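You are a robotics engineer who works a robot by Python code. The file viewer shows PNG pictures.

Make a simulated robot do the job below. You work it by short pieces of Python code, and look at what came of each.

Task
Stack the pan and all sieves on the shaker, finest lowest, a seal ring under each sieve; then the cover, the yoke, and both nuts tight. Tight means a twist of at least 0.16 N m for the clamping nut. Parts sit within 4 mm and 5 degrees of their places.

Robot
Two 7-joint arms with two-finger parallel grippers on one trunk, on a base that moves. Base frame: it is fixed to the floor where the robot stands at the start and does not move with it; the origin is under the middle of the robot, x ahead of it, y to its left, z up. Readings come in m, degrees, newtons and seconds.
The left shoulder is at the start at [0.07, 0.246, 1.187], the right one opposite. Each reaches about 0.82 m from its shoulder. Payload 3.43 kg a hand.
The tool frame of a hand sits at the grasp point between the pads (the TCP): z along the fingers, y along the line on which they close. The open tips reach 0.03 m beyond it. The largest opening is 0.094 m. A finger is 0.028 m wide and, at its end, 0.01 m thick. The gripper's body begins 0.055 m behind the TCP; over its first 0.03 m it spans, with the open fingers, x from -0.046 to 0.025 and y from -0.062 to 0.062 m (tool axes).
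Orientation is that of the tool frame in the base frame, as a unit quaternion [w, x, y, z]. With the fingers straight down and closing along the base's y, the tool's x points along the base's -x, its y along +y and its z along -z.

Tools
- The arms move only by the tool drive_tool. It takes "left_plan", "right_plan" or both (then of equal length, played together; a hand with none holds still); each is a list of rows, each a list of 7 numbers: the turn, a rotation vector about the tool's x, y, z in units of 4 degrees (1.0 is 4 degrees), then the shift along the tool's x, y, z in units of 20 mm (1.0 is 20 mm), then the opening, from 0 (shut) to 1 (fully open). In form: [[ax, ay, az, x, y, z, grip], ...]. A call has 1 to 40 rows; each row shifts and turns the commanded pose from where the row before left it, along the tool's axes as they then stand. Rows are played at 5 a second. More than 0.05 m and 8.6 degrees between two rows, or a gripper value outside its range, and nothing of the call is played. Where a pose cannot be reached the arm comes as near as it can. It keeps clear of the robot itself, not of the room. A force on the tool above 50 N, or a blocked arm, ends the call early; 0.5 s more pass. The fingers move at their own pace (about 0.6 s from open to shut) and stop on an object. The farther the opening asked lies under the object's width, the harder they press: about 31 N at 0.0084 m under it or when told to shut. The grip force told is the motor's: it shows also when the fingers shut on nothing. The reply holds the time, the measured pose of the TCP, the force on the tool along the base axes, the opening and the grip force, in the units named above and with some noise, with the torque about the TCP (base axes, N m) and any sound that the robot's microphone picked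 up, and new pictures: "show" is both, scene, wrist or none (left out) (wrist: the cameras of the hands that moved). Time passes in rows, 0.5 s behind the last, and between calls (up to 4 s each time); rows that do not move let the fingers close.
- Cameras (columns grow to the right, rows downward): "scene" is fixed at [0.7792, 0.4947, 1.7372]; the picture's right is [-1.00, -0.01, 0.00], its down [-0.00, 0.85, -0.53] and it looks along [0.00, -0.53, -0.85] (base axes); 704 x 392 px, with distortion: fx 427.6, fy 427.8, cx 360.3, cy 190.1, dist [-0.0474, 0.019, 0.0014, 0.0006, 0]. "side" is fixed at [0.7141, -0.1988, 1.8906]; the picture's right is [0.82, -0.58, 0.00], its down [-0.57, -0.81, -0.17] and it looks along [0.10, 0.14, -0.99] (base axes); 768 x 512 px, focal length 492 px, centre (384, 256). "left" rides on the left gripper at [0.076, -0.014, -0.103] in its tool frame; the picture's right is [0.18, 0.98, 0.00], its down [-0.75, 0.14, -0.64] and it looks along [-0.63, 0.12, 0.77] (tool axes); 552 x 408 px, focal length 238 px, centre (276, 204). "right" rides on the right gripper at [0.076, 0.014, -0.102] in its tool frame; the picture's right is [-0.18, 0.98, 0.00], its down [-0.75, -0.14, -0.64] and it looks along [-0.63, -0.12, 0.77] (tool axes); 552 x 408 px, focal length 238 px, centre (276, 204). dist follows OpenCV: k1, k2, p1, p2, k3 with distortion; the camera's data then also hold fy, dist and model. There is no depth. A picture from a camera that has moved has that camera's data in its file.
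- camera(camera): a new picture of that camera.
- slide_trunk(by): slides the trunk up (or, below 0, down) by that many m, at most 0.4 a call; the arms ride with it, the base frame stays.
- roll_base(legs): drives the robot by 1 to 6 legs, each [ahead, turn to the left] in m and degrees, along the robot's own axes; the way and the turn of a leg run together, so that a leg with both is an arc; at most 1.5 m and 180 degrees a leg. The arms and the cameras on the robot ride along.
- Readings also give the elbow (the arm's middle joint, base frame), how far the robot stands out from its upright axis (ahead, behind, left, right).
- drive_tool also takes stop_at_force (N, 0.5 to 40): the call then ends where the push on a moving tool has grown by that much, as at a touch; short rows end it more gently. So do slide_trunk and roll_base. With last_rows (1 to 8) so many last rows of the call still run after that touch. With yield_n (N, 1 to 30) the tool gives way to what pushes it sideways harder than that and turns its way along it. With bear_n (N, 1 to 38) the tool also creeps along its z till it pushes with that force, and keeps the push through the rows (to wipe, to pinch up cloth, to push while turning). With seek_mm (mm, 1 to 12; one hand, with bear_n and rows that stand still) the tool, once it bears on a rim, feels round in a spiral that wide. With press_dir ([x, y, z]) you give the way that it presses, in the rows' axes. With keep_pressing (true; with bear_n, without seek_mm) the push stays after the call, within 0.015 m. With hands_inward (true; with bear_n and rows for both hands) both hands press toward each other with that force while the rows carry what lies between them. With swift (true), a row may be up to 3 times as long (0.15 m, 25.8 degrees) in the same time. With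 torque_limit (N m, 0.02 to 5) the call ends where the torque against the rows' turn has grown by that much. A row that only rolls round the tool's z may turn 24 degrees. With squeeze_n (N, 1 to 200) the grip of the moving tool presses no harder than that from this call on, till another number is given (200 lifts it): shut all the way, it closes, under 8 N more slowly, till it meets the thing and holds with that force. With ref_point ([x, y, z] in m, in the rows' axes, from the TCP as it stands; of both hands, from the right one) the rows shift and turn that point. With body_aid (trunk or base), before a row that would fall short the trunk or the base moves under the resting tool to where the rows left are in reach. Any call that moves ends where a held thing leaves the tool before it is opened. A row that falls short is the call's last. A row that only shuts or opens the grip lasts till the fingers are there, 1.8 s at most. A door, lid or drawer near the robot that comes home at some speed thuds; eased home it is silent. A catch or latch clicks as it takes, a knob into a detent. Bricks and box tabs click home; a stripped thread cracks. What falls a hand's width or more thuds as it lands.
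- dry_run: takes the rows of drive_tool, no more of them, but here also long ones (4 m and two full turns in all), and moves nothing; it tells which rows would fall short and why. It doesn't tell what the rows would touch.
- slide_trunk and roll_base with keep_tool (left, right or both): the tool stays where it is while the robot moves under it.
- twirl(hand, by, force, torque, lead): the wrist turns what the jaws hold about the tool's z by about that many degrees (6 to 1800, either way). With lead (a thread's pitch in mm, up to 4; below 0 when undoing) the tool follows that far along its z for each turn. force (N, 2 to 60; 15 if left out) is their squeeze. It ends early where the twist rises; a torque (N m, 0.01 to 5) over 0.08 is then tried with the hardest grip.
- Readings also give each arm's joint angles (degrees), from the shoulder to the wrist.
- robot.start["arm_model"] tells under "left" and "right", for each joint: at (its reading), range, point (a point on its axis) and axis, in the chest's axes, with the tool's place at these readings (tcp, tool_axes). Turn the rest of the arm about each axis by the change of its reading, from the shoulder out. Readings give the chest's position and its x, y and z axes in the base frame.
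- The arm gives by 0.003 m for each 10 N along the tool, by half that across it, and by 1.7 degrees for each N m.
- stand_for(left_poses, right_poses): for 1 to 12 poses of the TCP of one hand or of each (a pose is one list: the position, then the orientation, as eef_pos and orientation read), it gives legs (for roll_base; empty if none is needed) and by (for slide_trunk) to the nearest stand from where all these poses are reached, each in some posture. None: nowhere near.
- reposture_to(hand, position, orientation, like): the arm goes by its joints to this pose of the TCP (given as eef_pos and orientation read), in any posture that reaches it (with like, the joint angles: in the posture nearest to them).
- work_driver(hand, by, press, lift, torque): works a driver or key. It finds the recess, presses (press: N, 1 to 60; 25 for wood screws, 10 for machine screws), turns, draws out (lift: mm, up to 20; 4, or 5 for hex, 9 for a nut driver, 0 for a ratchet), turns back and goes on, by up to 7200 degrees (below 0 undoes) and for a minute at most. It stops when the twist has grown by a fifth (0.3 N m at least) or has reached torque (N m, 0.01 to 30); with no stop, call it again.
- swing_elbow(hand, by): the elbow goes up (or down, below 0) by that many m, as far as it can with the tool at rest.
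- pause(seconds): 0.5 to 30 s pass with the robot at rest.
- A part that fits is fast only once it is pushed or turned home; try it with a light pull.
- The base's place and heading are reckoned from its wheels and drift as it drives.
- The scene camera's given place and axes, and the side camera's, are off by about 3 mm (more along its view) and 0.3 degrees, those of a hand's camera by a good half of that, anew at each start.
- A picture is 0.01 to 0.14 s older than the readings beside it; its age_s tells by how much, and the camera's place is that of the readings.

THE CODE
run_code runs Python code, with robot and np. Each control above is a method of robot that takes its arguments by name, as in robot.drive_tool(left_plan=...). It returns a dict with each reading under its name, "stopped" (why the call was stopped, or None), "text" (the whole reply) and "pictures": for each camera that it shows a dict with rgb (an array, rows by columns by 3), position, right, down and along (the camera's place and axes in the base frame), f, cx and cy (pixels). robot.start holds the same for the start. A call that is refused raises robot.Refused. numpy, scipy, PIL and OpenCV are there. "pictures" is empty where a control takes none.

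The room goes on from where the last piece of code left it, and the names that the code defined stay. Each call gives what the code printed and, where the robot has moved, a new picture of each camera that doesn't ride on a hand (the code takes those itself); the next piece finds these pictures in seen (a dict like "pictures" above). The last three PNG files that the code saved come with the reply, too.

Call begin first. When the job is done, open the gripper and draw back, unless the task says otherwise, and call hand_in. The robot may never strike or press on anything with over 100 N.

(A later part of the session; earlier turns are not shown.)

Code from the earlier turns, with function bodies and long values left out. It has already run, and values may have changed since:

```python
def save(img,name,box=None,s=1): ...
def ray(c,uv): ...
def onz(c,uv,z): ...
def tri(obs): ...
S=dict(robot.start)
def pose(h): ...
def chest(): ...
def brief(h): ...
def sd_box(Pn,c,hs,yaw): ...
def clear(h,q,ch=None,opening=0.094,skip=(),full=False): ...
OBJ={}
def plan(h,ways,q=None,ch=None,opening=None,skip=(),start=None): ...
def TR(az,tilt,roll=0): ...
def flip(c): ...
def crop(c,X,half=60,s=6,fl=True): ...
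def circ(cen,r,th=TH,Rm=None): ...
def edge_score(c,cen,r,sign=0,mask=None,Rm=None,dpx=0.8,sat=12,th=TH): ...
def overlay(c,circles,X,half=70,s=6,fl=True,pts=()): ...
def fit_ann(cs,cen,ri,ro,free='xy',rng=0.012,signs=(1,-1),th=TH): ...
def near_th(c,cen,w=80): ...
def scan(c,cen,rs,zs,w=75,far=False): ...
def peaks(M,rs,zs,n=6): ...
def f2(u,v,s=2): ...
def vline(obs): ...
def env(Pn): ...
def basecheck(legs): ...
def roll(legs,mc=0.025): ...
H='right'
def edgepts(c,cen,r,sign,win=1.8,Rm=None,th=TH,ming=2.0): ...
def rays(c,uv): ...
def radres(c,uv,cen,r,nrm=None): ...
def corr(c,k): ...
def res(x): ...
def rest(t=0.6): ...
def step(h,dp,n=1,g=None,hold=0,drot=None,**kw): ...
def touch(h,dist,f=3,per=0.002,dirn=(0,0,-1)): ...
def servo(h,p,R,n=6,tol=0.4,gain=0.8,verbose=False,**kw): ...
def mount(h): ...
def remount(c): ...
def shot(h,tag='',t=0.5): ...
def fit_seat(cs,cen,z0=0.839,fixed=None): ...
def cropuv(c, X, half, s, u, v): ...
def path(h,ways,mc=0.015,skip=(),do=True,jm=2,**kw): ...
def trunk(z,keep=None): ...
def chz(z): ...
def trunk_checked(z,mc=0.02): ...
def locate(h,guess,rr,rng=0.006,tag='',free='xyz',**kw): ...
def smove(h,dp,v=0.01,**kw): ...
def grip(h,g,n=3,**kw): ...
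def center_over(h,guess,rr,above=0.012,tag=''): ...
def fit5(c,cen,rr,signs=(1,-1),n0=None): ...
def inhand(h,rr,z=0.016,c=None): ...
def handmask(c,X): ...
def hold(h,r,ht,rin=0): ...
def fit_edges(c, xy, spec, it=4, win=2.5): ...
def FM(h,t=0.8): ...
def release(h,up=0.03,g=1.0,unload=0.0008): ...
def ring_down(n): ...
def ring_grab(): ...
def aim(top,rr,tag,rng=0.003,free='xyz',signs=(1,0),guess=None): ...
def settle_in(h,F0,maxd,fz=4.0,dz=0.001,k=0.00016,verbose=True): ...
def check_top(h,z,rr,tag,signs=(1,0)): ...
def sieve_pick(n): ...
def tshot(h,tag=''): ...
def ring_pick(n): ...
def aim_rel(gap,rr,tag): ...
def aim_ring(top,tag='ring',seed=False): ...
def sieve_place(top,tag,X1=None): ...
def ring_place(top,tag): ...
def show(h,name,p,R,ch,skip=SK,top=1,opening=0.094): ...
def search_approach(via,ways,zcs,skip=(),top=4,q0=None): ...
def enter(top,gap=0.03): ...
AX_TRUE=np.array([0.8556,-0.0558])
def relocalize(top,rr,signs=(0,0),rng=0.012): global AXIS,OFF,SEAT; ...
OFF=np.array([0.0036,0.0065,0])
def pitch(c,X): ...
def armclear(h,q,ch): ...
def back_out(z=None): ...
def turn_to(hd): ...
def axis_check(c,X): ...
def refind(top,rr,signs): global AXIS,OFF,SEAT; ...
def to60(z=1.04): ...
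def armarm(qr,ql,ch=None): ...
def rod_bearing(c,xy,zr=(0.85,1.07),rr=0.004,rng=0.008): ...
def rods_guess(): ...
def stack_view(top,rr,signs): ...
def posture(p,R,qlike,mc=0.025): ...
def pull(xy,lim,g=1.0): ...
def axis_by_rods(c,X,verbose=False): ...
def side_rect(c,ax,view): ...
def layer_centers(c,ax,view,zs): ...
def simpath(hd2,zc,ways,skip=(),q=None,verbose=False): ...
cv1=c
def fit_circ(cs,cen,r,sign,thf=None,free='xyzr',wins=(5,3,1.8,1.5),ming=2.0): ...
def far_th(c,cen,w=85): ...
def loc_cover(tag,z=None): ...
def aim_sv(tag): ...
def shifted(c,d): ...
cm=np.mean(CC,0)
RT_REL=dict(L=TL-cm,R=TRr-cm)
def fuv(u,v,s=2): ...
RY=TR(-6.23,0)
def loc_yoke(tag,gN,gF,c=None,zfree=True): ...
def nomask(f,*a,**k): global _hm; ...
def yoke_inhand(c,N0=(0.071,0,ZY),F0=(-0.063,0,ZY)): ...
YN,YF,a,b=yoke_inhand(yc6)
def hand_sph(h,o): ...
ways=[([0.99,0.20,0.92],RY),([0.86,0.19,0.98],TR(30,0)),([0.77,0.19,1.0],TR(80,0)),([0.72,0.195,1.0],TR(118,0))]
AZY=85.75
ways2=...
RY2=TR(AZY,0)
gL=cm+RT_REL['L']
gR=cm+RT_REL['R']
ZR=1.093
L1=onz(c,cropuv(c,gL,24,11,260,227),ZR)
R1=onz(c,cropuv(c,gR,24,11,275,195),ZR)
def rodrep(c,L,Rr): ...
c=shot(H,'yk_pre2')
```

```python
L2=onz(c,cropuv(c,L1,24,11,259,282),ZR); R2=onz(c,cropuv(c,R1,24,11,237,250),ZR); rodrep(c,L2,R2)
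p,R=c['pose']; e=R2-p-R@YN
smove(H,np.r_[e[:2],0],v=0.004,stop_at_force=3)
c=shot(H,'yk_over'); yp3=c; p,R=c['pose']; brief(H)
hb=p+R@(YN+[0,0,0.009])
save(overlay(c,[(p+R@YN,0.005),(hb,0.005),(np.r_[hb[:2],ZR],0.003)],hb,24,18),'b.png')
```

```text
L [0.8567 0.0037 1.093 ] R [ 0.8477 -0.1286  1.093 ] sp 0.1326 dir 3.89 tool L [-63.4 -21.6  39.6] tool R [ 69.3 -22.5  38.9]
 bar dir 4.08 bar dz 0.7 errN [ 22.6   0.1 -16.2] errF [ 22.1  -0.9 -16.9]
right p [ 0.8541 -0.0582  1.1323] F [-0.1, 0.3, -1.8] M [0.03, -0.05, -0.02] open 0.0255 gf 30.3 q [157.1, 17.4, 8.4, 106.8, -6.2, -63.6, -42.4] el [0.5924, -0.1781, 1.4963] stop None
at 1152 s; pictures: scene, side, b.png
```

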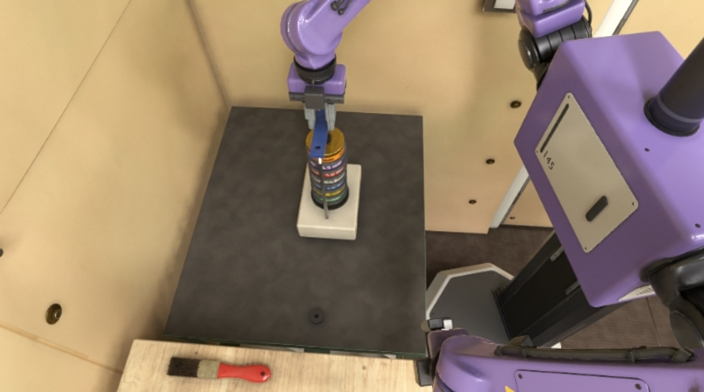

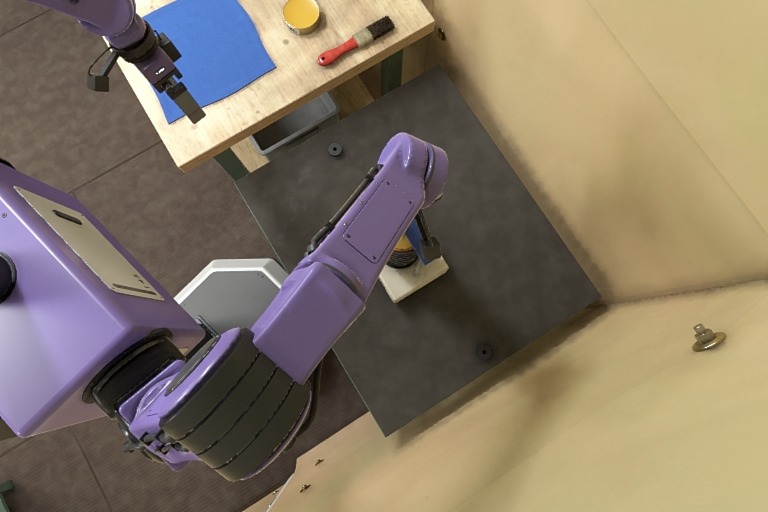

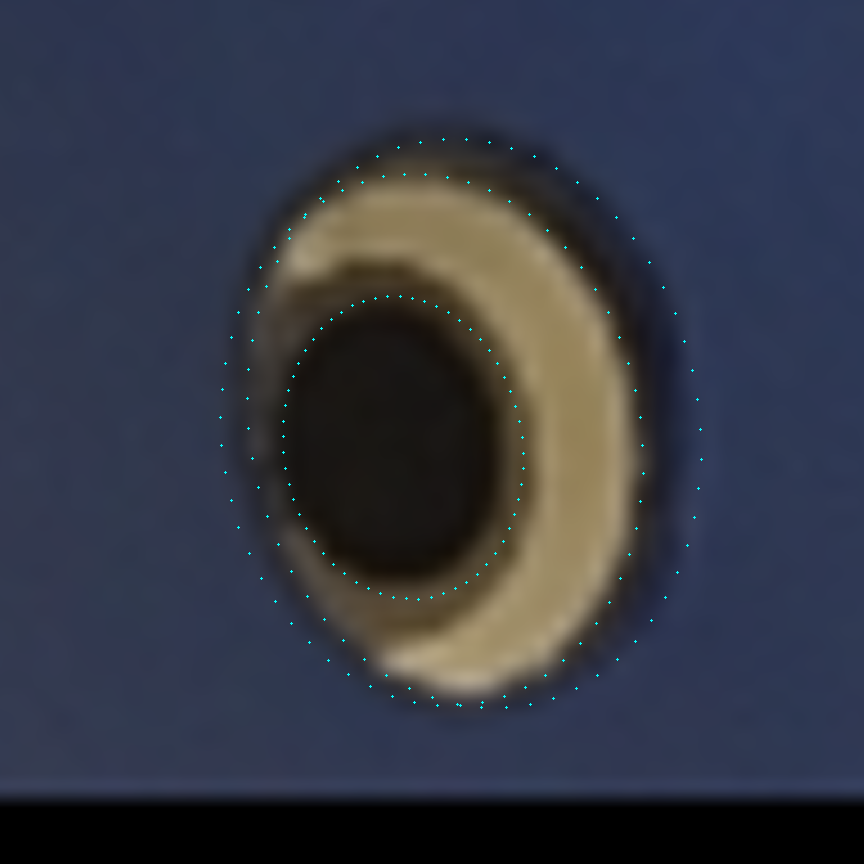

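```python
rest(1.5); F0=np.array(S[H+'_contact_force']); M0=np.array(S[H+'_moment']); print(F0,M0)
smove(H,[-0.0005,0,-0.004],v=0.002,stop_at_force=3)
def creep(n,dz=0.001,lim=3.0,F0=np.zeros(3)):
    for i in range(n):
        step(H,[0,0,-dz],1,hold=2); F=np.array(S[H+'_contact_force'])-F0
        print('  z%.4f'%pose(H)[0][2],np.round(F,1),S[H+'_moment'])
        if np.linalg.norm(F)>lim: return False
    return True
ok=creep(10,F0=F0)
c=shot(H,'yk_in'); p,R=c['pose']; hb=p+R@(YN+[0,0,0.009])
save(overlay(c,[(p+R@YN,0.005)],hb,24,18),'b.png'); save(flip(c),'a.png',s=2); print(ok)
```

```text
[-0.4  0.4 -1.2] [ 0.01  0.02 -0.04]
  z1.1278 [-0.5 -0.3  0.2] [0.04, -0.01, -0.01]
  z1.1271 [0.4 0.  0.4] [0.04, 0.03, -0.03]
  z1.1274 [ 0.3 -1.   0.2] [0.02, -0.01, 0.01]
  z1.1245 [ 0.1 -0.7  0.1] [0.01, 0.0, 0.0]
  z1.1249 [ 0.8 -0.4  0.2] [0.0, -0.01, -0.01]
  z1.1230 [ 0.2 -0.4 -0.7] [0.02, -0.02, 0.0]
  z1.1217 [ 0.4 -0.9  1. ] [0.01, 0.01, -0.01]
  z1.1208 [ 0.4  0.2 -0.4] [0.02, 0.0, 0.0]
  z1.1206 [0.5 0.  0.3] [0.02, 0.01, -0.02]
  z1.1191 [ 0.1  0.4 -0.4] [0.02, -0.02, -0.01]
True
at 1162 s; pictures: scene, side, b.png, a.png
```

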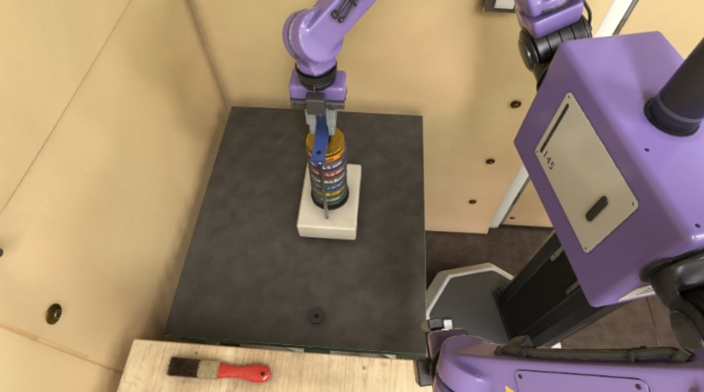

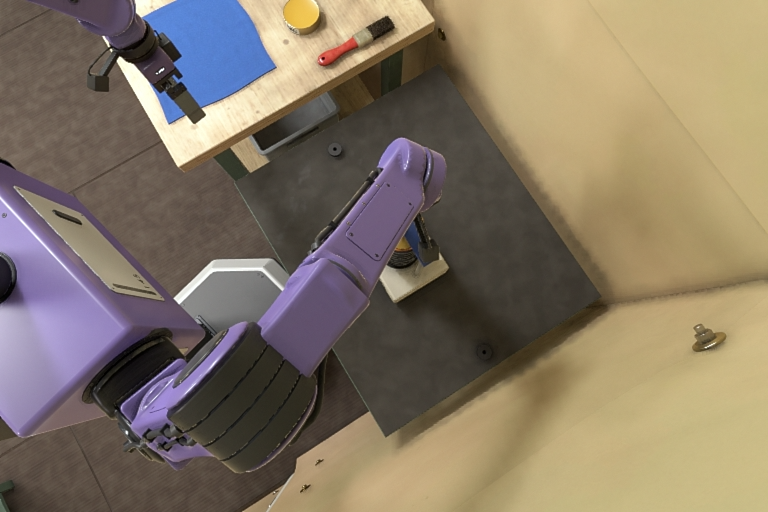

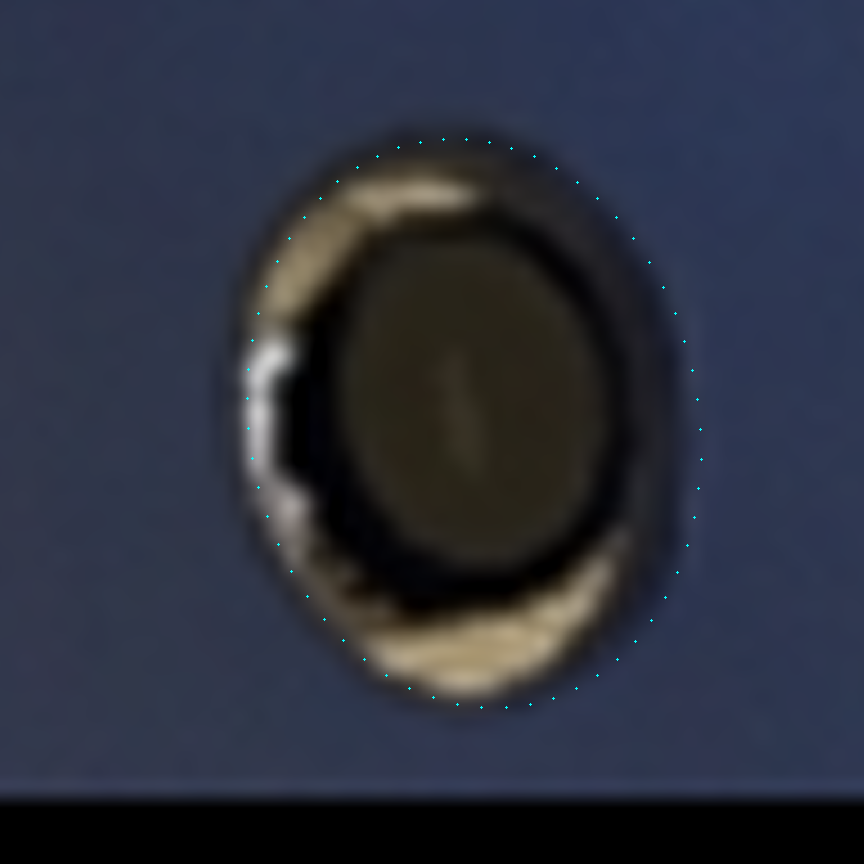

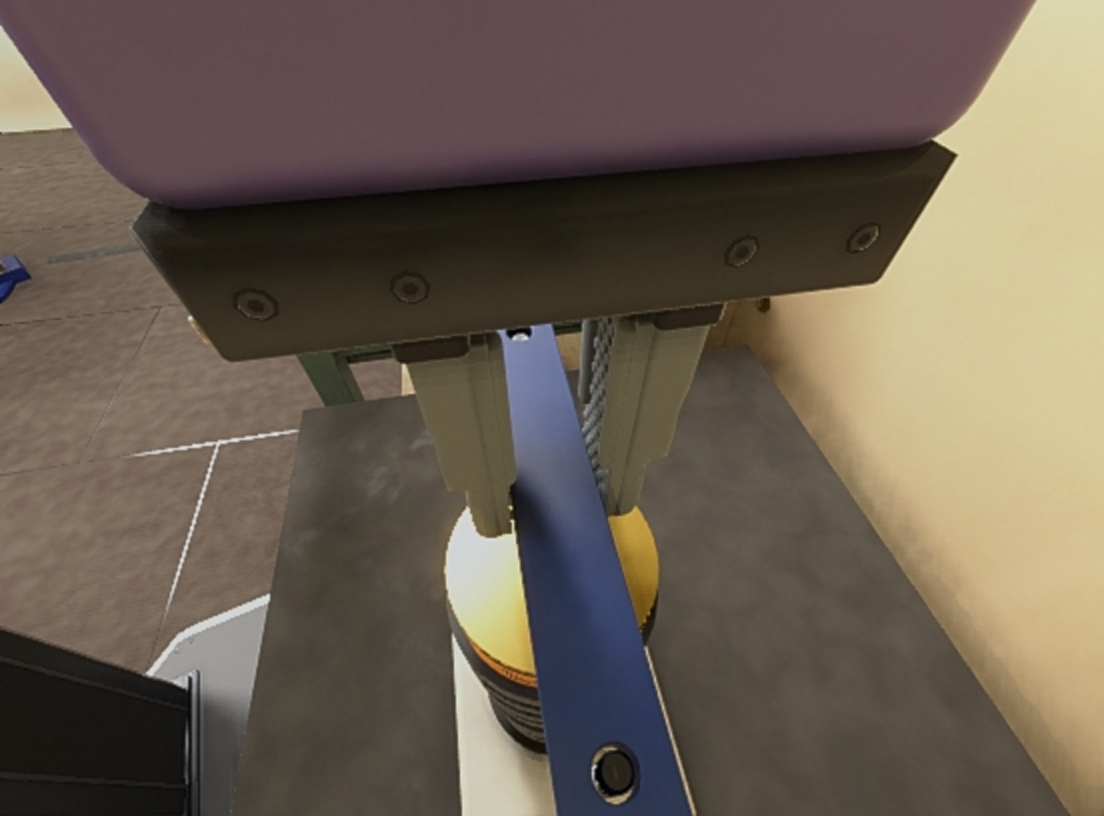

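```python
smove(H,[0.0002,0.0002,-0.021],v=0.002,stop_at_force=3.5); brief(H)
tot,F=settle_in(H,F0,0.01,fz=3.5)
c=shot(H,'yk_down'); save(flip(c),'a.png',s=2); brief(H)
```

```text
right p [ 0.8539 -0.0588  1.0997] F [-0.1, -0.3, -2.5] M [0.01, 0.01, -0.02] open 0.0255 gf 31.4 q [153.2, 17.0, 7.9, 108.0, -9.3, -57.4, -43.6] el [0.6084, -0.1714, 1.4872] stop None
   z1.0968 [ 0.  0. -1.] F[ 0.5 -0.3  0.3]
   z1.0964 [ 0.  0. -2.] F[-0.1  0.1 -0.7]
   z1.0948 [ 0.  0. -3.] F[ 0.3 -0.2  0.2]
   z1.0946 [ 0.  0. -4.] F[ 0.7 -0.5  0.3]
   z1.0931 [ 0.  0. -5.] F[-0.2 -0.7 -0.1]
   z1.0928 [ 0.  0. -6.] F[0.4 0.7 0.7]
   z1.0926 [ 0.  0. -7.] F[ 1.  -0.7  3.1]
   z1.0926 [ 0.   0.  -7.4] F[ 2.  -0.8  3.6] [-0.07, -0.07, -0.01]
right p [ 0.8517 -0.0588  1.0926] F [1.2, -0.4, 2.7] M [-0.04, -0.08, 0.03] open 0.0255 gf 31.2 q [152.6, 16.9, 7.7, 108.4, -10.0, -56.1, -43.8] el [0.6115, -0.1708, 1.485] stop None
at 1170 s; pictures: scene, side, a.png
```

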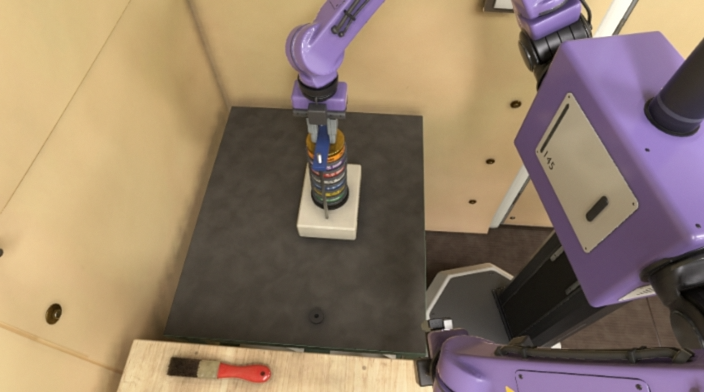

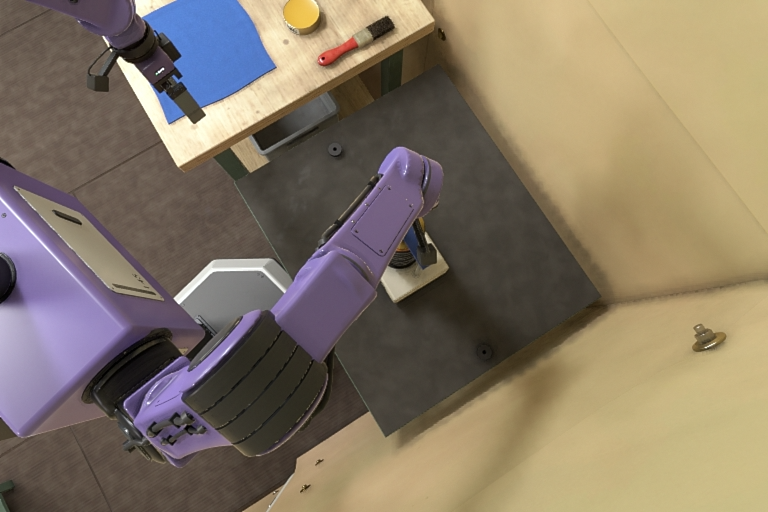

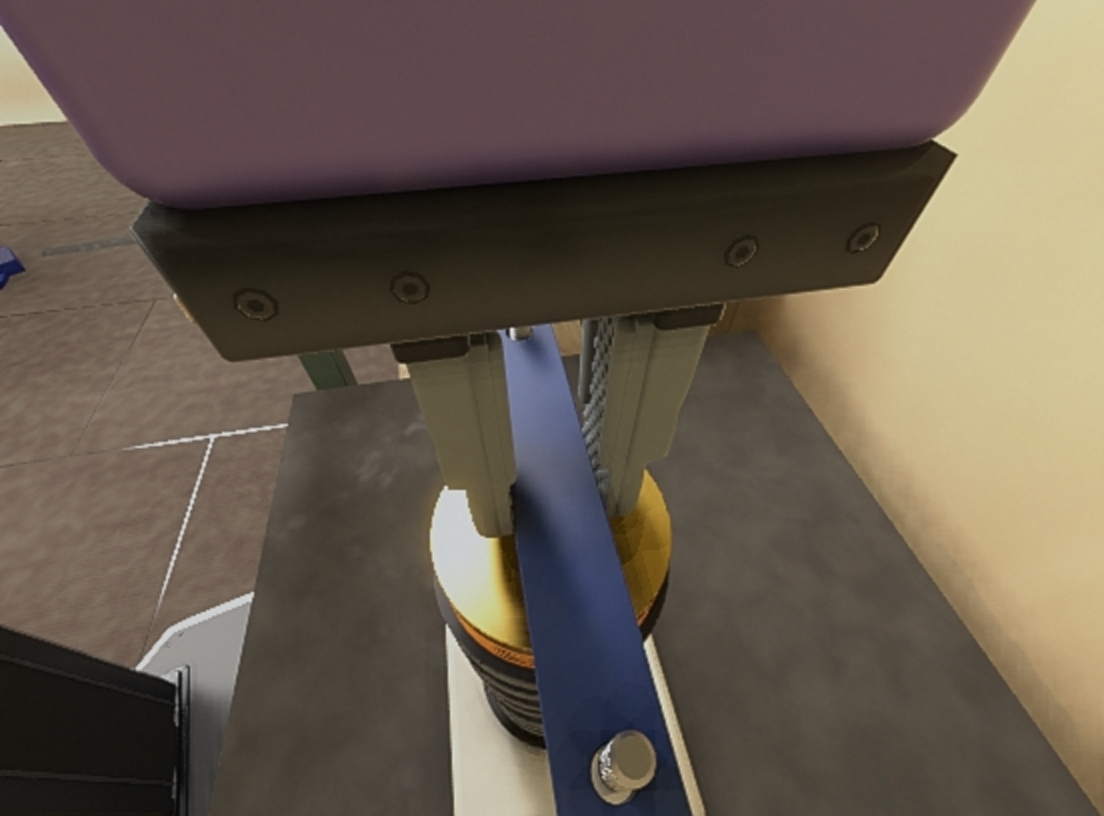

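```python
release(H,0.048,g=0.55,unload=0.0008)
c=shot(H,'yk_free'); yfree=c; save(flip(c),'a.png',s=2); brief(H)
p,R=c['pose']; Rg=np.array([0.8475,-0.129,1.0698]); Lg=np.array([0.8568,0.0046,1.0698])
save(np.hstack([overlay(c,[(T,0.005),(np.r_[T[:2],ZR],0.003)],T+[0,0,0.01],30,9) for T in (Lg,Rg)]),'b.png')
```

```text
right p [ 0.8529 -0.0597  1.1396] F [0.3, 0.0, 0.2] M [-0.01, 0.01, -0.01] open 0.0512 gf 0.0 q [158.0, 17.1, 8.3, 107.1, -5.8, -64.1, -42.1] el [0.5904, -0.1771, 1.4976] stop None
at 1174 s; pictures: scene, side, a.png, b.png
```

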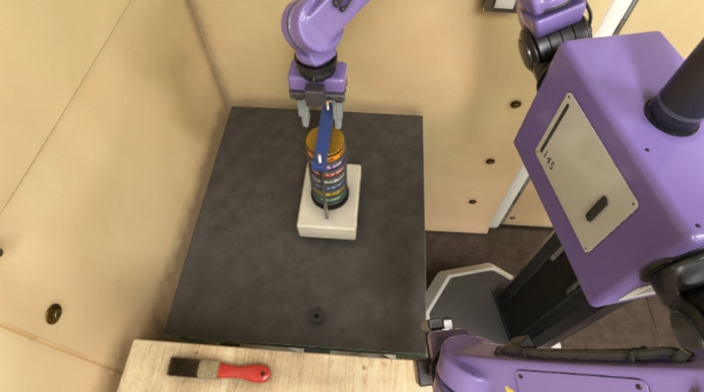

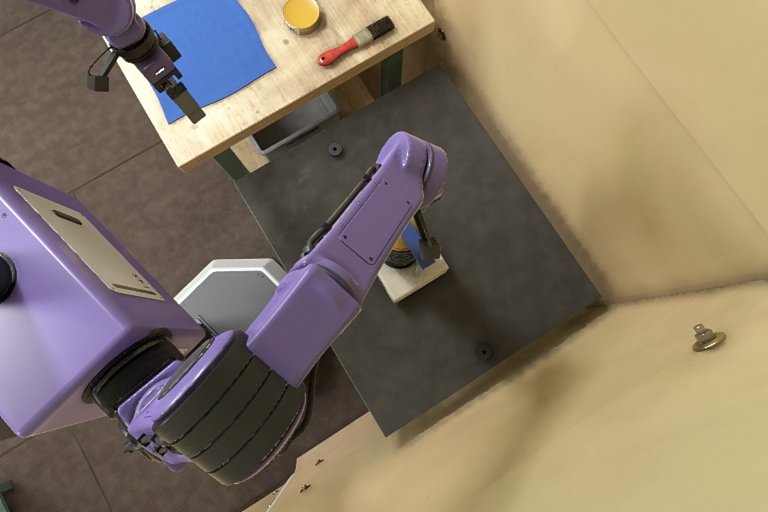

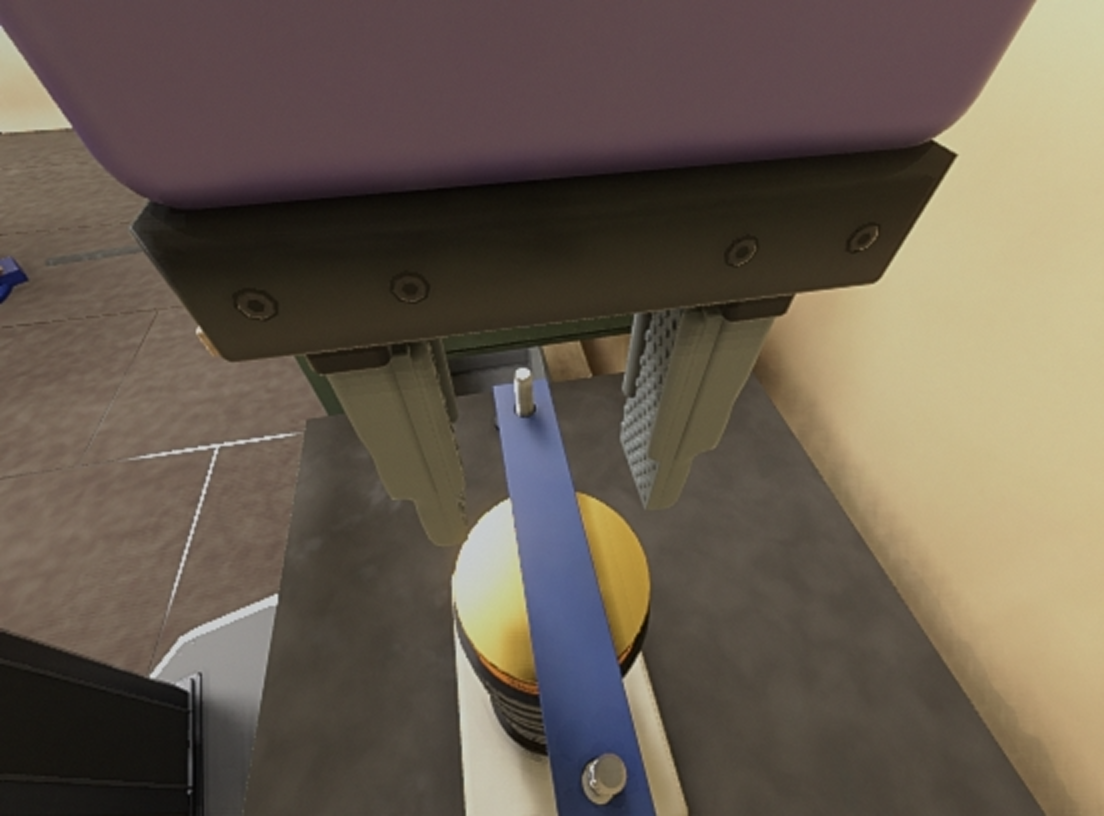

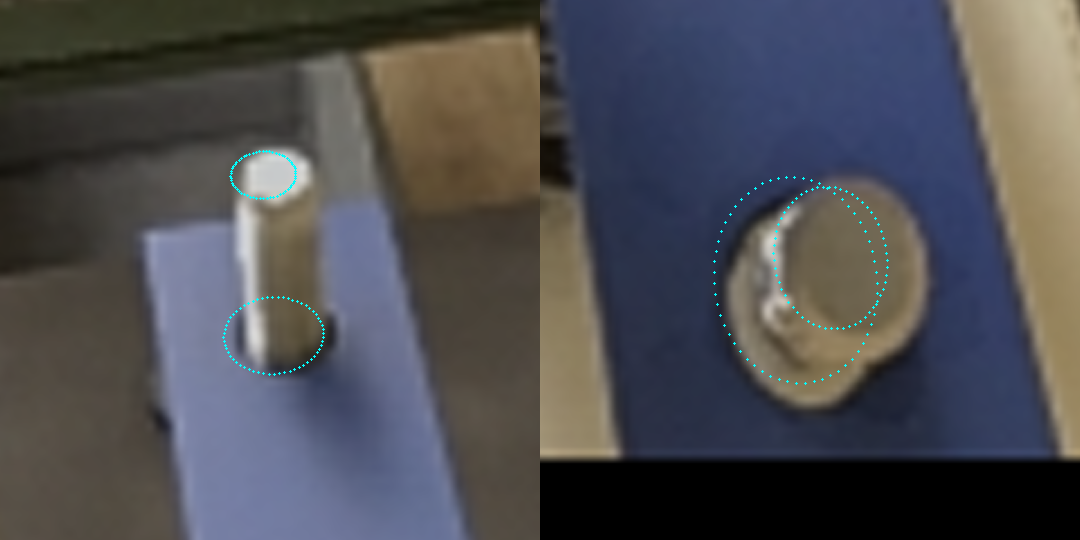

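```python
RT=dict(L=np.array([0.8575,0.004,1.093]),R=np.array([0.8480,-0.1297,1.093]))
AXIS=(RT['L']+RT['R'])[:2]/2; SEAT=AXIS-[0.001,0.001]; OFF[:2]=np.array(AX_TRUE)[:2]-AXIS; print(OFF)
_env0=env
def env(Pn):
    d=_env0(Pn); d['yoke']=sd_box(Pn,(AX_TRUE[0],AX_TRUE[1],1.0655),(0.0135,0.084,0.0055),-4.0); return d
grip(H,0.5,2)
path(H,[([0.81,-0.063,1.135],TR(60,0)),([0.78,-0.066,1.11],TR(40,0)),([0.75,-0.08,1.07],TR(25,0)),([0.74,-0.16,1.03],TR(10,0)),([0.77,-0.24,0.98],TR(-10,0))],mc=0.012,v=0.016,jm=1.5); brief(H)
gB=np.r_[OBJ['nutB'][:2]-OFF[:2],0.815]; sk=[('tip','table'),('fing','table')]
for az in (0,-30,-45,-60,-75,-90):
    ways=[([0.84,-0.30,0.92],TR(az,0)),(np.r_[gB[0],gB[1]+0.01,0.87],TR(az,0)),(gB,TR(az,0))]
    pl=plan(H,ways,skip=sk); print(az,pl['cl'],round(pl['jm']),np.round(pl['q']),clear(H,pl['q'],(chest()[0]+OFF,chest()[1]),0.047,sk,True)[:2])
```

```text
[0.0029 0.0071 0.    ]
path (0.0256, 'tip', 'yoke') jm 3 err 0.0000 [148.  17. -26. 122.   9. -25.  -6.]
right p [ 0.7695 -0.2401  0.9812] F [0.9, -0.1, -0.1] M [0.02, 0.01, -0.03] open 0.0475 gf 0.0 q [148.0, 17.3, -25.9, 121.8, 8.4, -25.6, -5.7] el [0.626, -0.1872, 1.4705] stop None
0 (0.0135, 'body', 'wallR') 24 [103.  39.  -7.  69.   7. -36. -17.] [(0.0135, 'body', 'wallR'), (0.076, 'body', 'table')]
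-30 (0.0167, 'body', 'wallR') 24 [102.  35. -13.  69.  20. -37.   5.] [(0.0167, 'body', 'wallR'), (0.076, 'body', 'table')]
-45 (0.0175, 'wrist', 'wallR') 24 [102.  32. -15.  69.  26. -37.  17.] [(0.0175, 'wrist', 'wallR'), (0.076, 'body', 'table')]
-60 (0.0175, 'wrist', 'wallR') 24 [101.  30. -18.  69.  32. -38.  28.] [(0.0175, 'wrist', 'wallR'), (0.076, 'body', 'table')]
-75 (0.0174, 'wrist', 'wallR') 23 [100.  28. -20.  69.  38. -39.  41.] [(0.0174, 'wrist', 'wallR'), (0.076, 'body', 'table')]
-90 (0.0174, 'wrist', 'wallR') 23 [ 99.  26. -22.  69.  43. -40.  53.] [(0.0174, 'wrist', 'wallR'), (0.076, 'body', 'table')]
at 1184 s; pictures: scene, side
```

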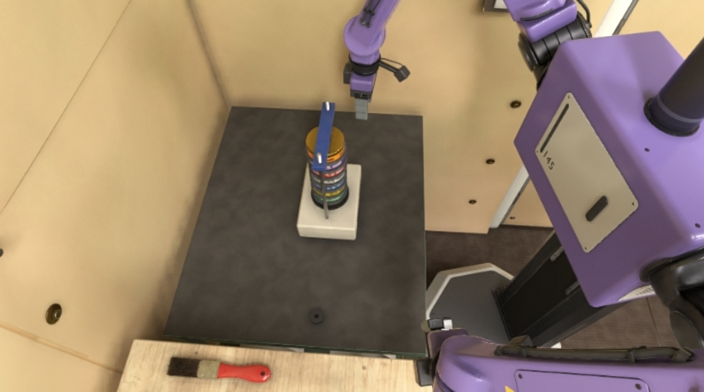

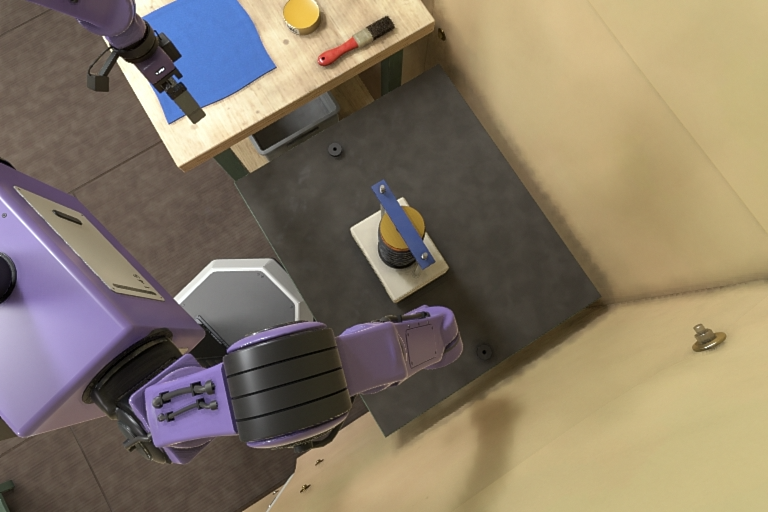

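```python
path(H,[([0.84,-0.285,0.93],TR(-40,0))],mc=0.025,v=0.016); n1=shot(H,'nB1')
path(H,[([0.875,-0.305,0.875],TR(-75,0))],mc=0.025,v=0.014); n2=shot(H,'nB2'); brief(H)
save(flip(n1),'a.png',s=2); save(flip(n2),'b.png',s=2)
```

```text
path (0.0556, 'body', 'yoke') jm 24 err 0.0000 [130.  21. -25. 100.  22. -32.  15.]
path (0.0592, 'cam', 'rodR') jm 42 err 0.0000 [114.  21. -24.  84.  37. -37.  43.]
right p [ 0.8753 -0.305   0.8746] F [0.7, -0.6, -0.2] M [-0.02, 0.01, 0.0] open 0.0475 gf 0.0 q [113.7, 20.4, -23.8, 83.8, 36.2, -37.1, 44.1] el [0.7174, -0.184, 1.3344] stop None
at 1190 s; pictures: scene, side, a.png, b.png
```

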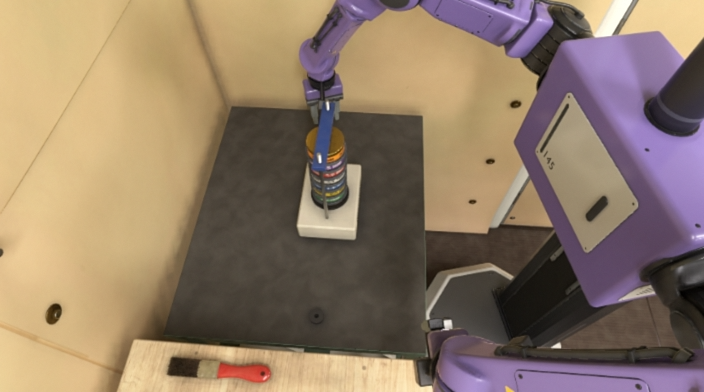

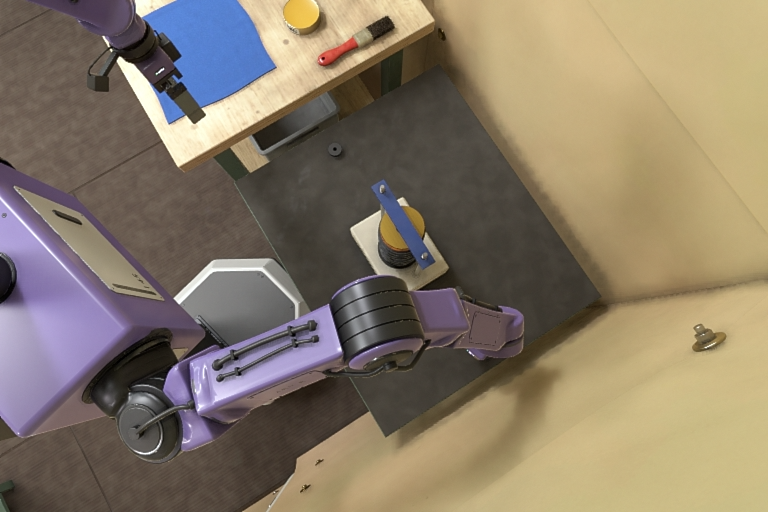

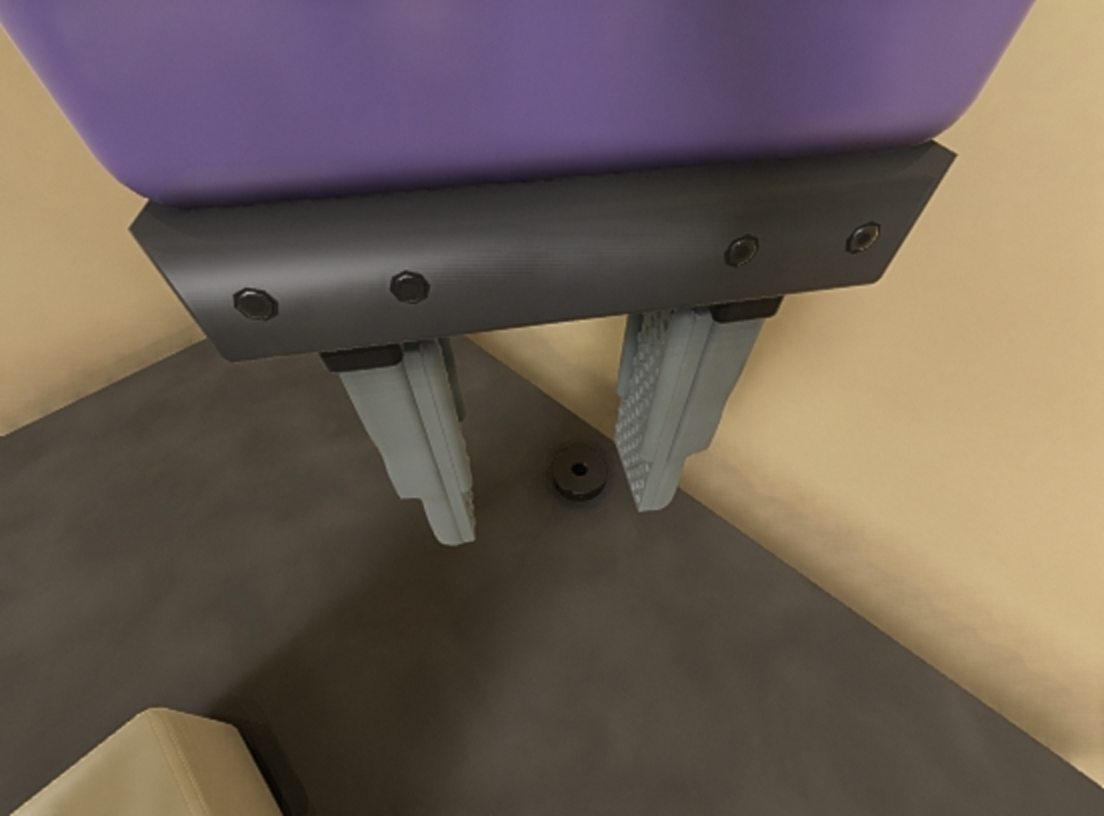

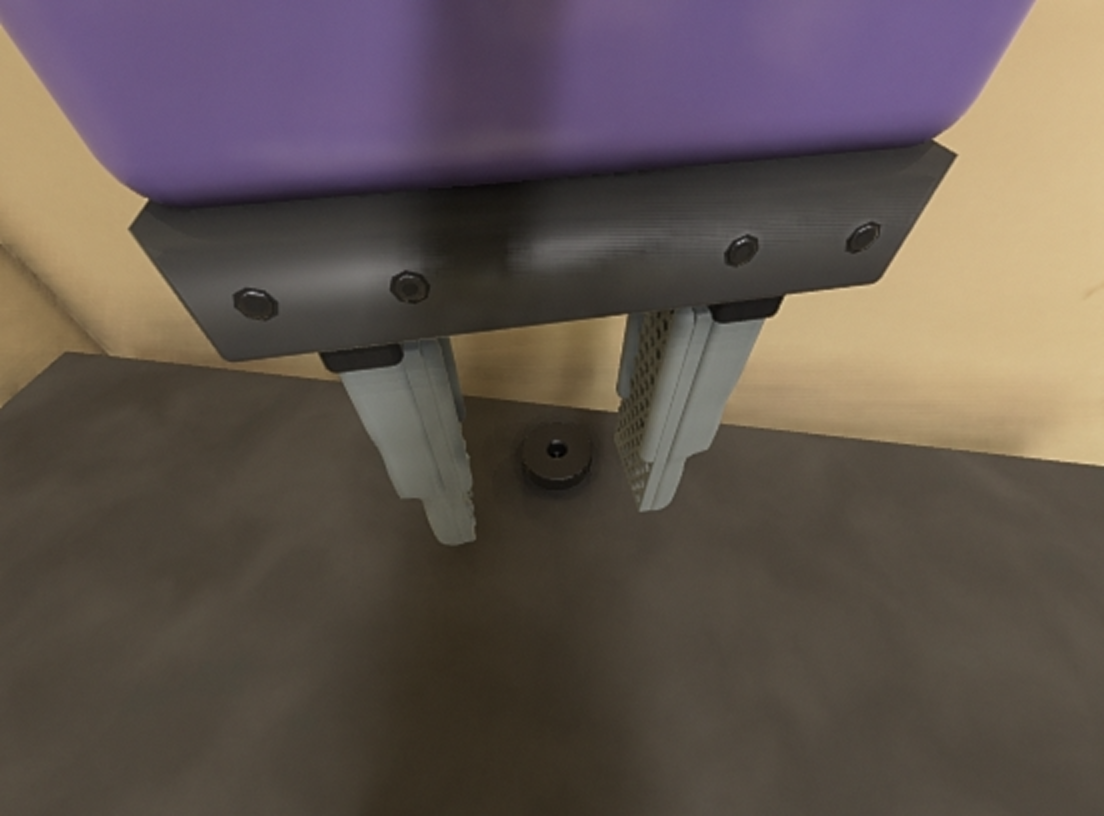

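```python
nB,e=tri([(n1,fuv(579,468)),(n2,fuv(556,448))]); print('nut',nB,e)
print('table edge',[onz(n2,fuv(*uv),0.779) for uv in ((65,352),(550,405),(1100,466))])
def vline(obs):
    A=[];b=[]
    for c,uv in obs:
        d=ray(c,uv)[:2]; n=np.array([-d[1],d[0]])/np.linalg.norm(d); A.append(n); b.append(n@np.array(c['position'])[:2])
    X=np.linalg.lstsq(np.array(A),np.array(b),rcond=None)[0]; return X,np.array(A)@X-b
print(vline([(n2,fuv(3,247)),(n2,fuv(100,345)),(cv1,fuv(1030,417)),(cv1,fuv(1100,358)),(seen['scene'],(186,0)),(seen['scene'],(226,100))]))
print(vline([(n2,fuv(3,247)),(n2,fuv(100,345)),(cv1,fuv(1030,417)),(cv1,fuv(1100,358))]))
def enh(im,g=3.0): return np.clip(255*(im/255.*g)**0.8,0,255).astype(np.uint8)
save(enh(np.hstack([crop(c,nB,28,10) for c in (n1,n2)])),'a.png')
save(seen['side']['rgb'],'b.png',box=(420,260,600,420),s=5)
```

```text
nut [ 0.8759 -0.3546  0.7926] [0.20633976570742607, 0.26195939717265015]
table edge [array([ 1.1604, -0.4076,  0.779 ]), array([ 0.8814, -0.3915,  0.779 ]), array([ 0.6142, -0.3755,  0.779 ])]
(array([ 1.2159, -0.4622]), array([-0.0003,  0.0005,  0.0007, -0.0008, -0.0037,  0.0037]))
(array([ 1.0987, -0.3839]), array([-0.0005,  0.    ,  0.0007, -0.0002]))
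at 1190 s; pictures: a.png, b.png
```

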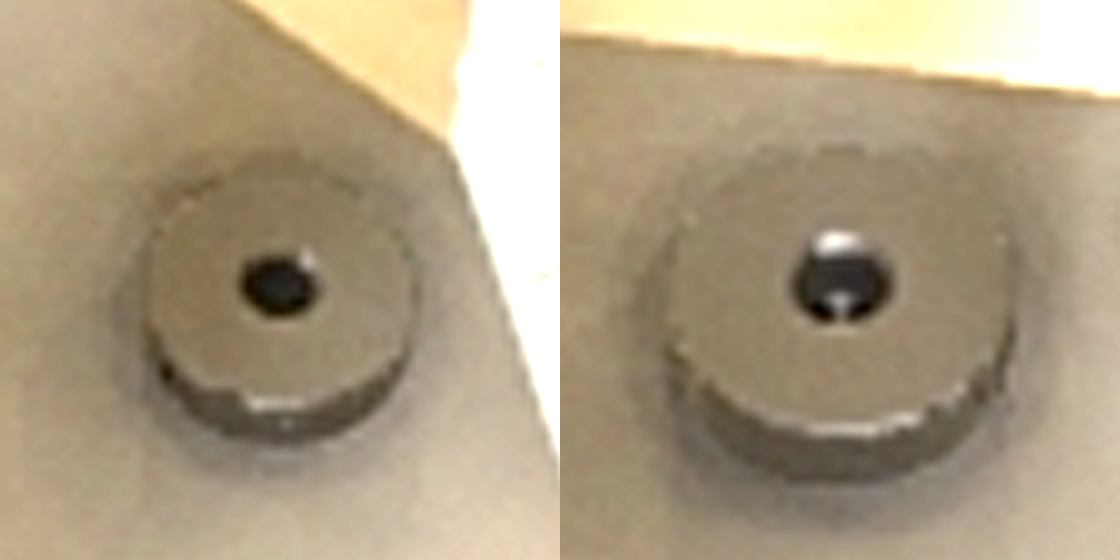

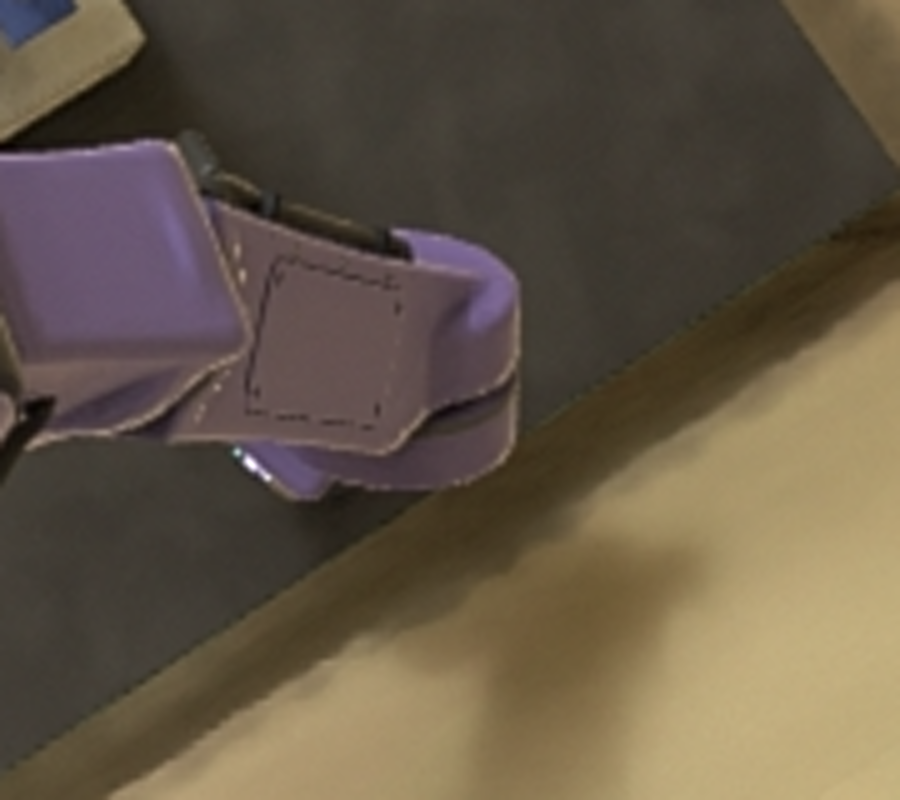

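```python
RN=TR(-75,0)
grip(H,0.55,2)
path(H,[([nB[0],nB[1]+0.012,0.86],RN)],mc=0.012,v=0.012,skip=sk); n3=shot(H,'nB3')
path(H,[([nB[0],nB[1],0.835],RN)],mc=0.012,v=0.008,skip=sk); n4=shot(H,'nB4'); brief(H)
vh,m,n=fit_circ([n1,n2,n3,n4],nB,0.0043,1,wins=(2,1.5,1.5),ming=1.0); print('hole',vh,m,n)
vo,m,n=fit_circ([n3,n4],vh[:3],0.015,0,free='r',thf=lambda c,x:near_th(c,x,80),wins=(2,1.5,1.5),ming=1.0); print('outer',vo,m,n)
save(enh(np.hstack([overlay(c,[(vh[:3],vh[3]),(vo[:3],vo[3]),(vo[:3]-[0,0,0.009],vo[3])],nB,36,9) for c in (n3,n4)])),'a.png')
```

```text
path (0.027, 'wrist', 'wallR') jm 45 err 0.0000 [110.  26. -24.  77.  36. -39.  42.]
path (0.015, 'wrist', 'wallR') jm 50 err 0.0000 [105.  28. -21.  72.  36. -39.  41.]
right p [ 0.8754 -0.3546  0.8361] F [-0.3, -0.1, 0.3] M [-0.01, 0.0, -0.03] open 0.0511 gf 0.0 q [104.6, 28.7, -21.3, 71.8, 36.0, -39.6, 41.3] el [0.7148, -0.2196, 1.2864] stop None
hole [ 0.8755 -0.3536  0.7925  0.0044] 0.23 477
outer [ 0.8755 -0.3536  0.7925  0.0158] 0.22 111
at 1195 s; pictures: scene, side, a.png
```

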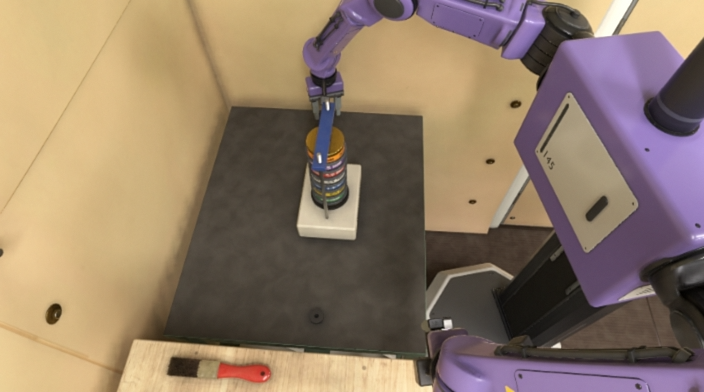

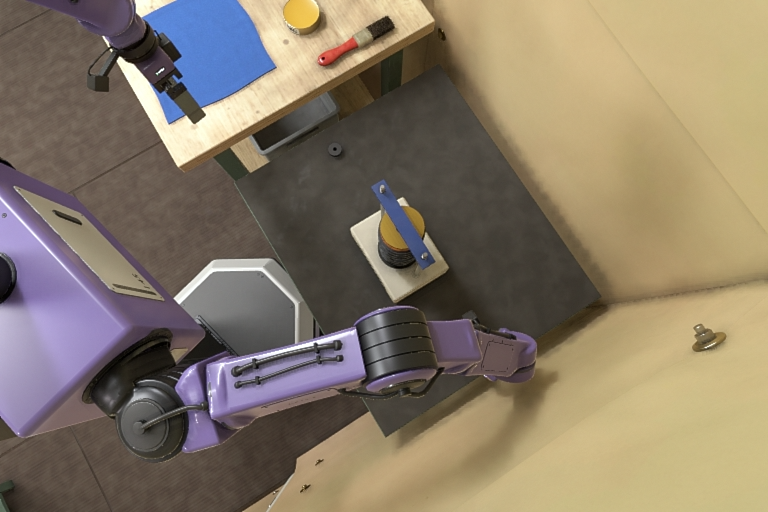

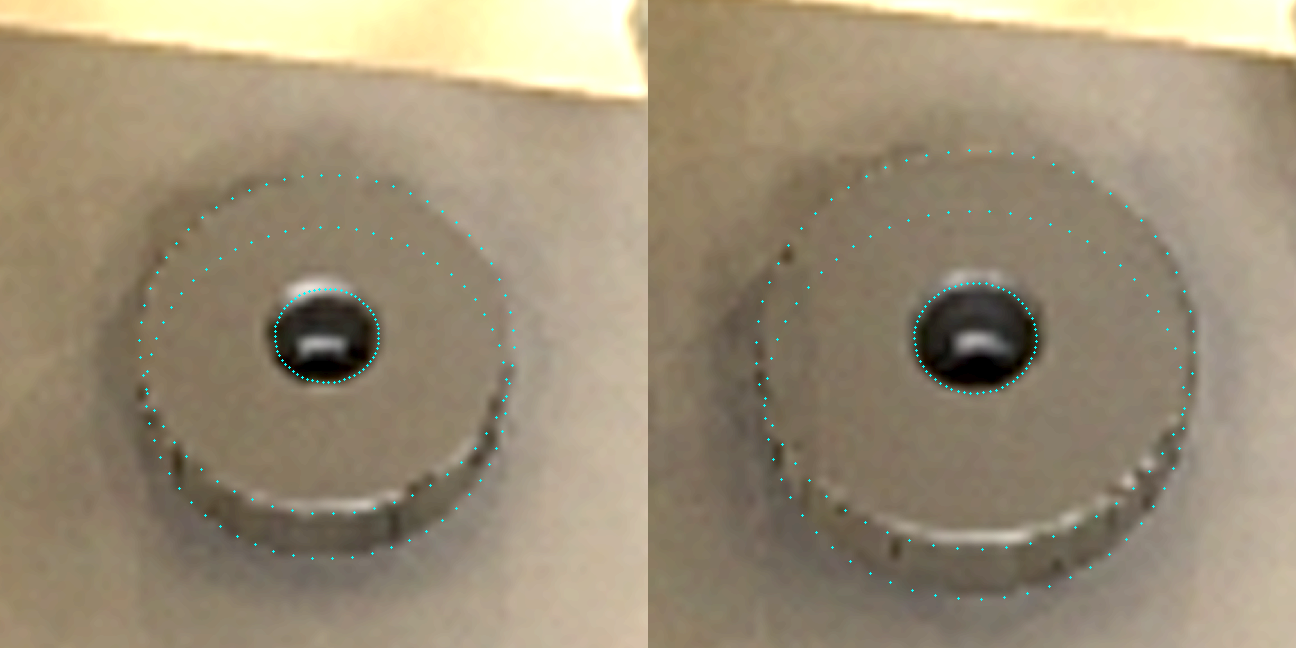

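```python
def loc_nut(c,g,rh=0.0047,verbose=True):
    p,R=c['pose']
    # side edges of the bore (no glint there) give y, near edge gives x
    def th_side(c,x):
        d=np.array(c['position'])-x; a=np.arctan2(d[1],d[0]); return a+np.radians(np.linspace(-125,125,60))
    v,m,n=nomask(fit_circ,[c],g,rh,1,free='xyr',thf=th_side,wins=(2.2,1.6,1.5),ming=1.0)
    if verbose: print(c['tag'],'nut',v,m,n,'tool',np.round((v[:3]-p)@R*1000,2))
    return v
v=loc_nut(n4,vh[:3]); d=v[:3]-n4['pose'][0]
smove(H,np.r_[d[:2],-0.021],v=0.004,stop_at_force=3)
r=touch(H,0.009,f=2.5,per=0.001); brief(H); zt=pose(H)[0][2]
step(H,[0,0,0.003],1,hold=1)
n5=shot(H,'nB5'); p,R=n5['pose']; ZN=0.0305+0.003-0.0135
v=loc_nut(n5,np.r_[v[:2],p[2]-ZN])
save(enh(overlay(n5,[(v[:3],v[3]),(v[:3],0.0155),(v[:3]-[0,0,0.009],0.0155)],v[:3],50,10)),'a.png'); brief(H)
```

```text
nB4 nut [ 0.8755 -0.354   0.7925  0.0047] 0.14 60 tool [ 0.35  0.15 43.64]
STOPPED: stopped in row 8 (right hand): the force on the tool changed by as much as was asked; the commanded pose now lies on the row's line, as far along as the tool got
right p [ 0.8759 -0.3544  0.8114] F [0.3, 0.7, 0.2] M [-0.02, 0.05, 0.01] open 0.0511 gf 0.1 q [99.2, 29.4, -18.7, 67.5, 36.3, -39.1, 41.6] el [0.7147, -0.2225, 1.2624] stop stopped in row 8 (right hand): the force on the tool changed by as much as was asked; the commanded pose now lies on the row's line, as far along as the tool got
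nB5 nut [ 0.875  -0.3535  0.7935  0.0046] 0.13 59 tool [ 0.38  0.91 20.  ]
right p [ 0.8742 -0.3542  0.8135] F [0.5, -0.3, -0.8] M [0.01, -0.02, 0.02] open 0.0511 gf 0.1 q [100.0, 29.4, -19.0, 68.3, 36.2, -38.8, 41.3] el [0.7167, -0.2247, 1.2644] stop None
at 1200 s; pictures: scene, side, a.png
```

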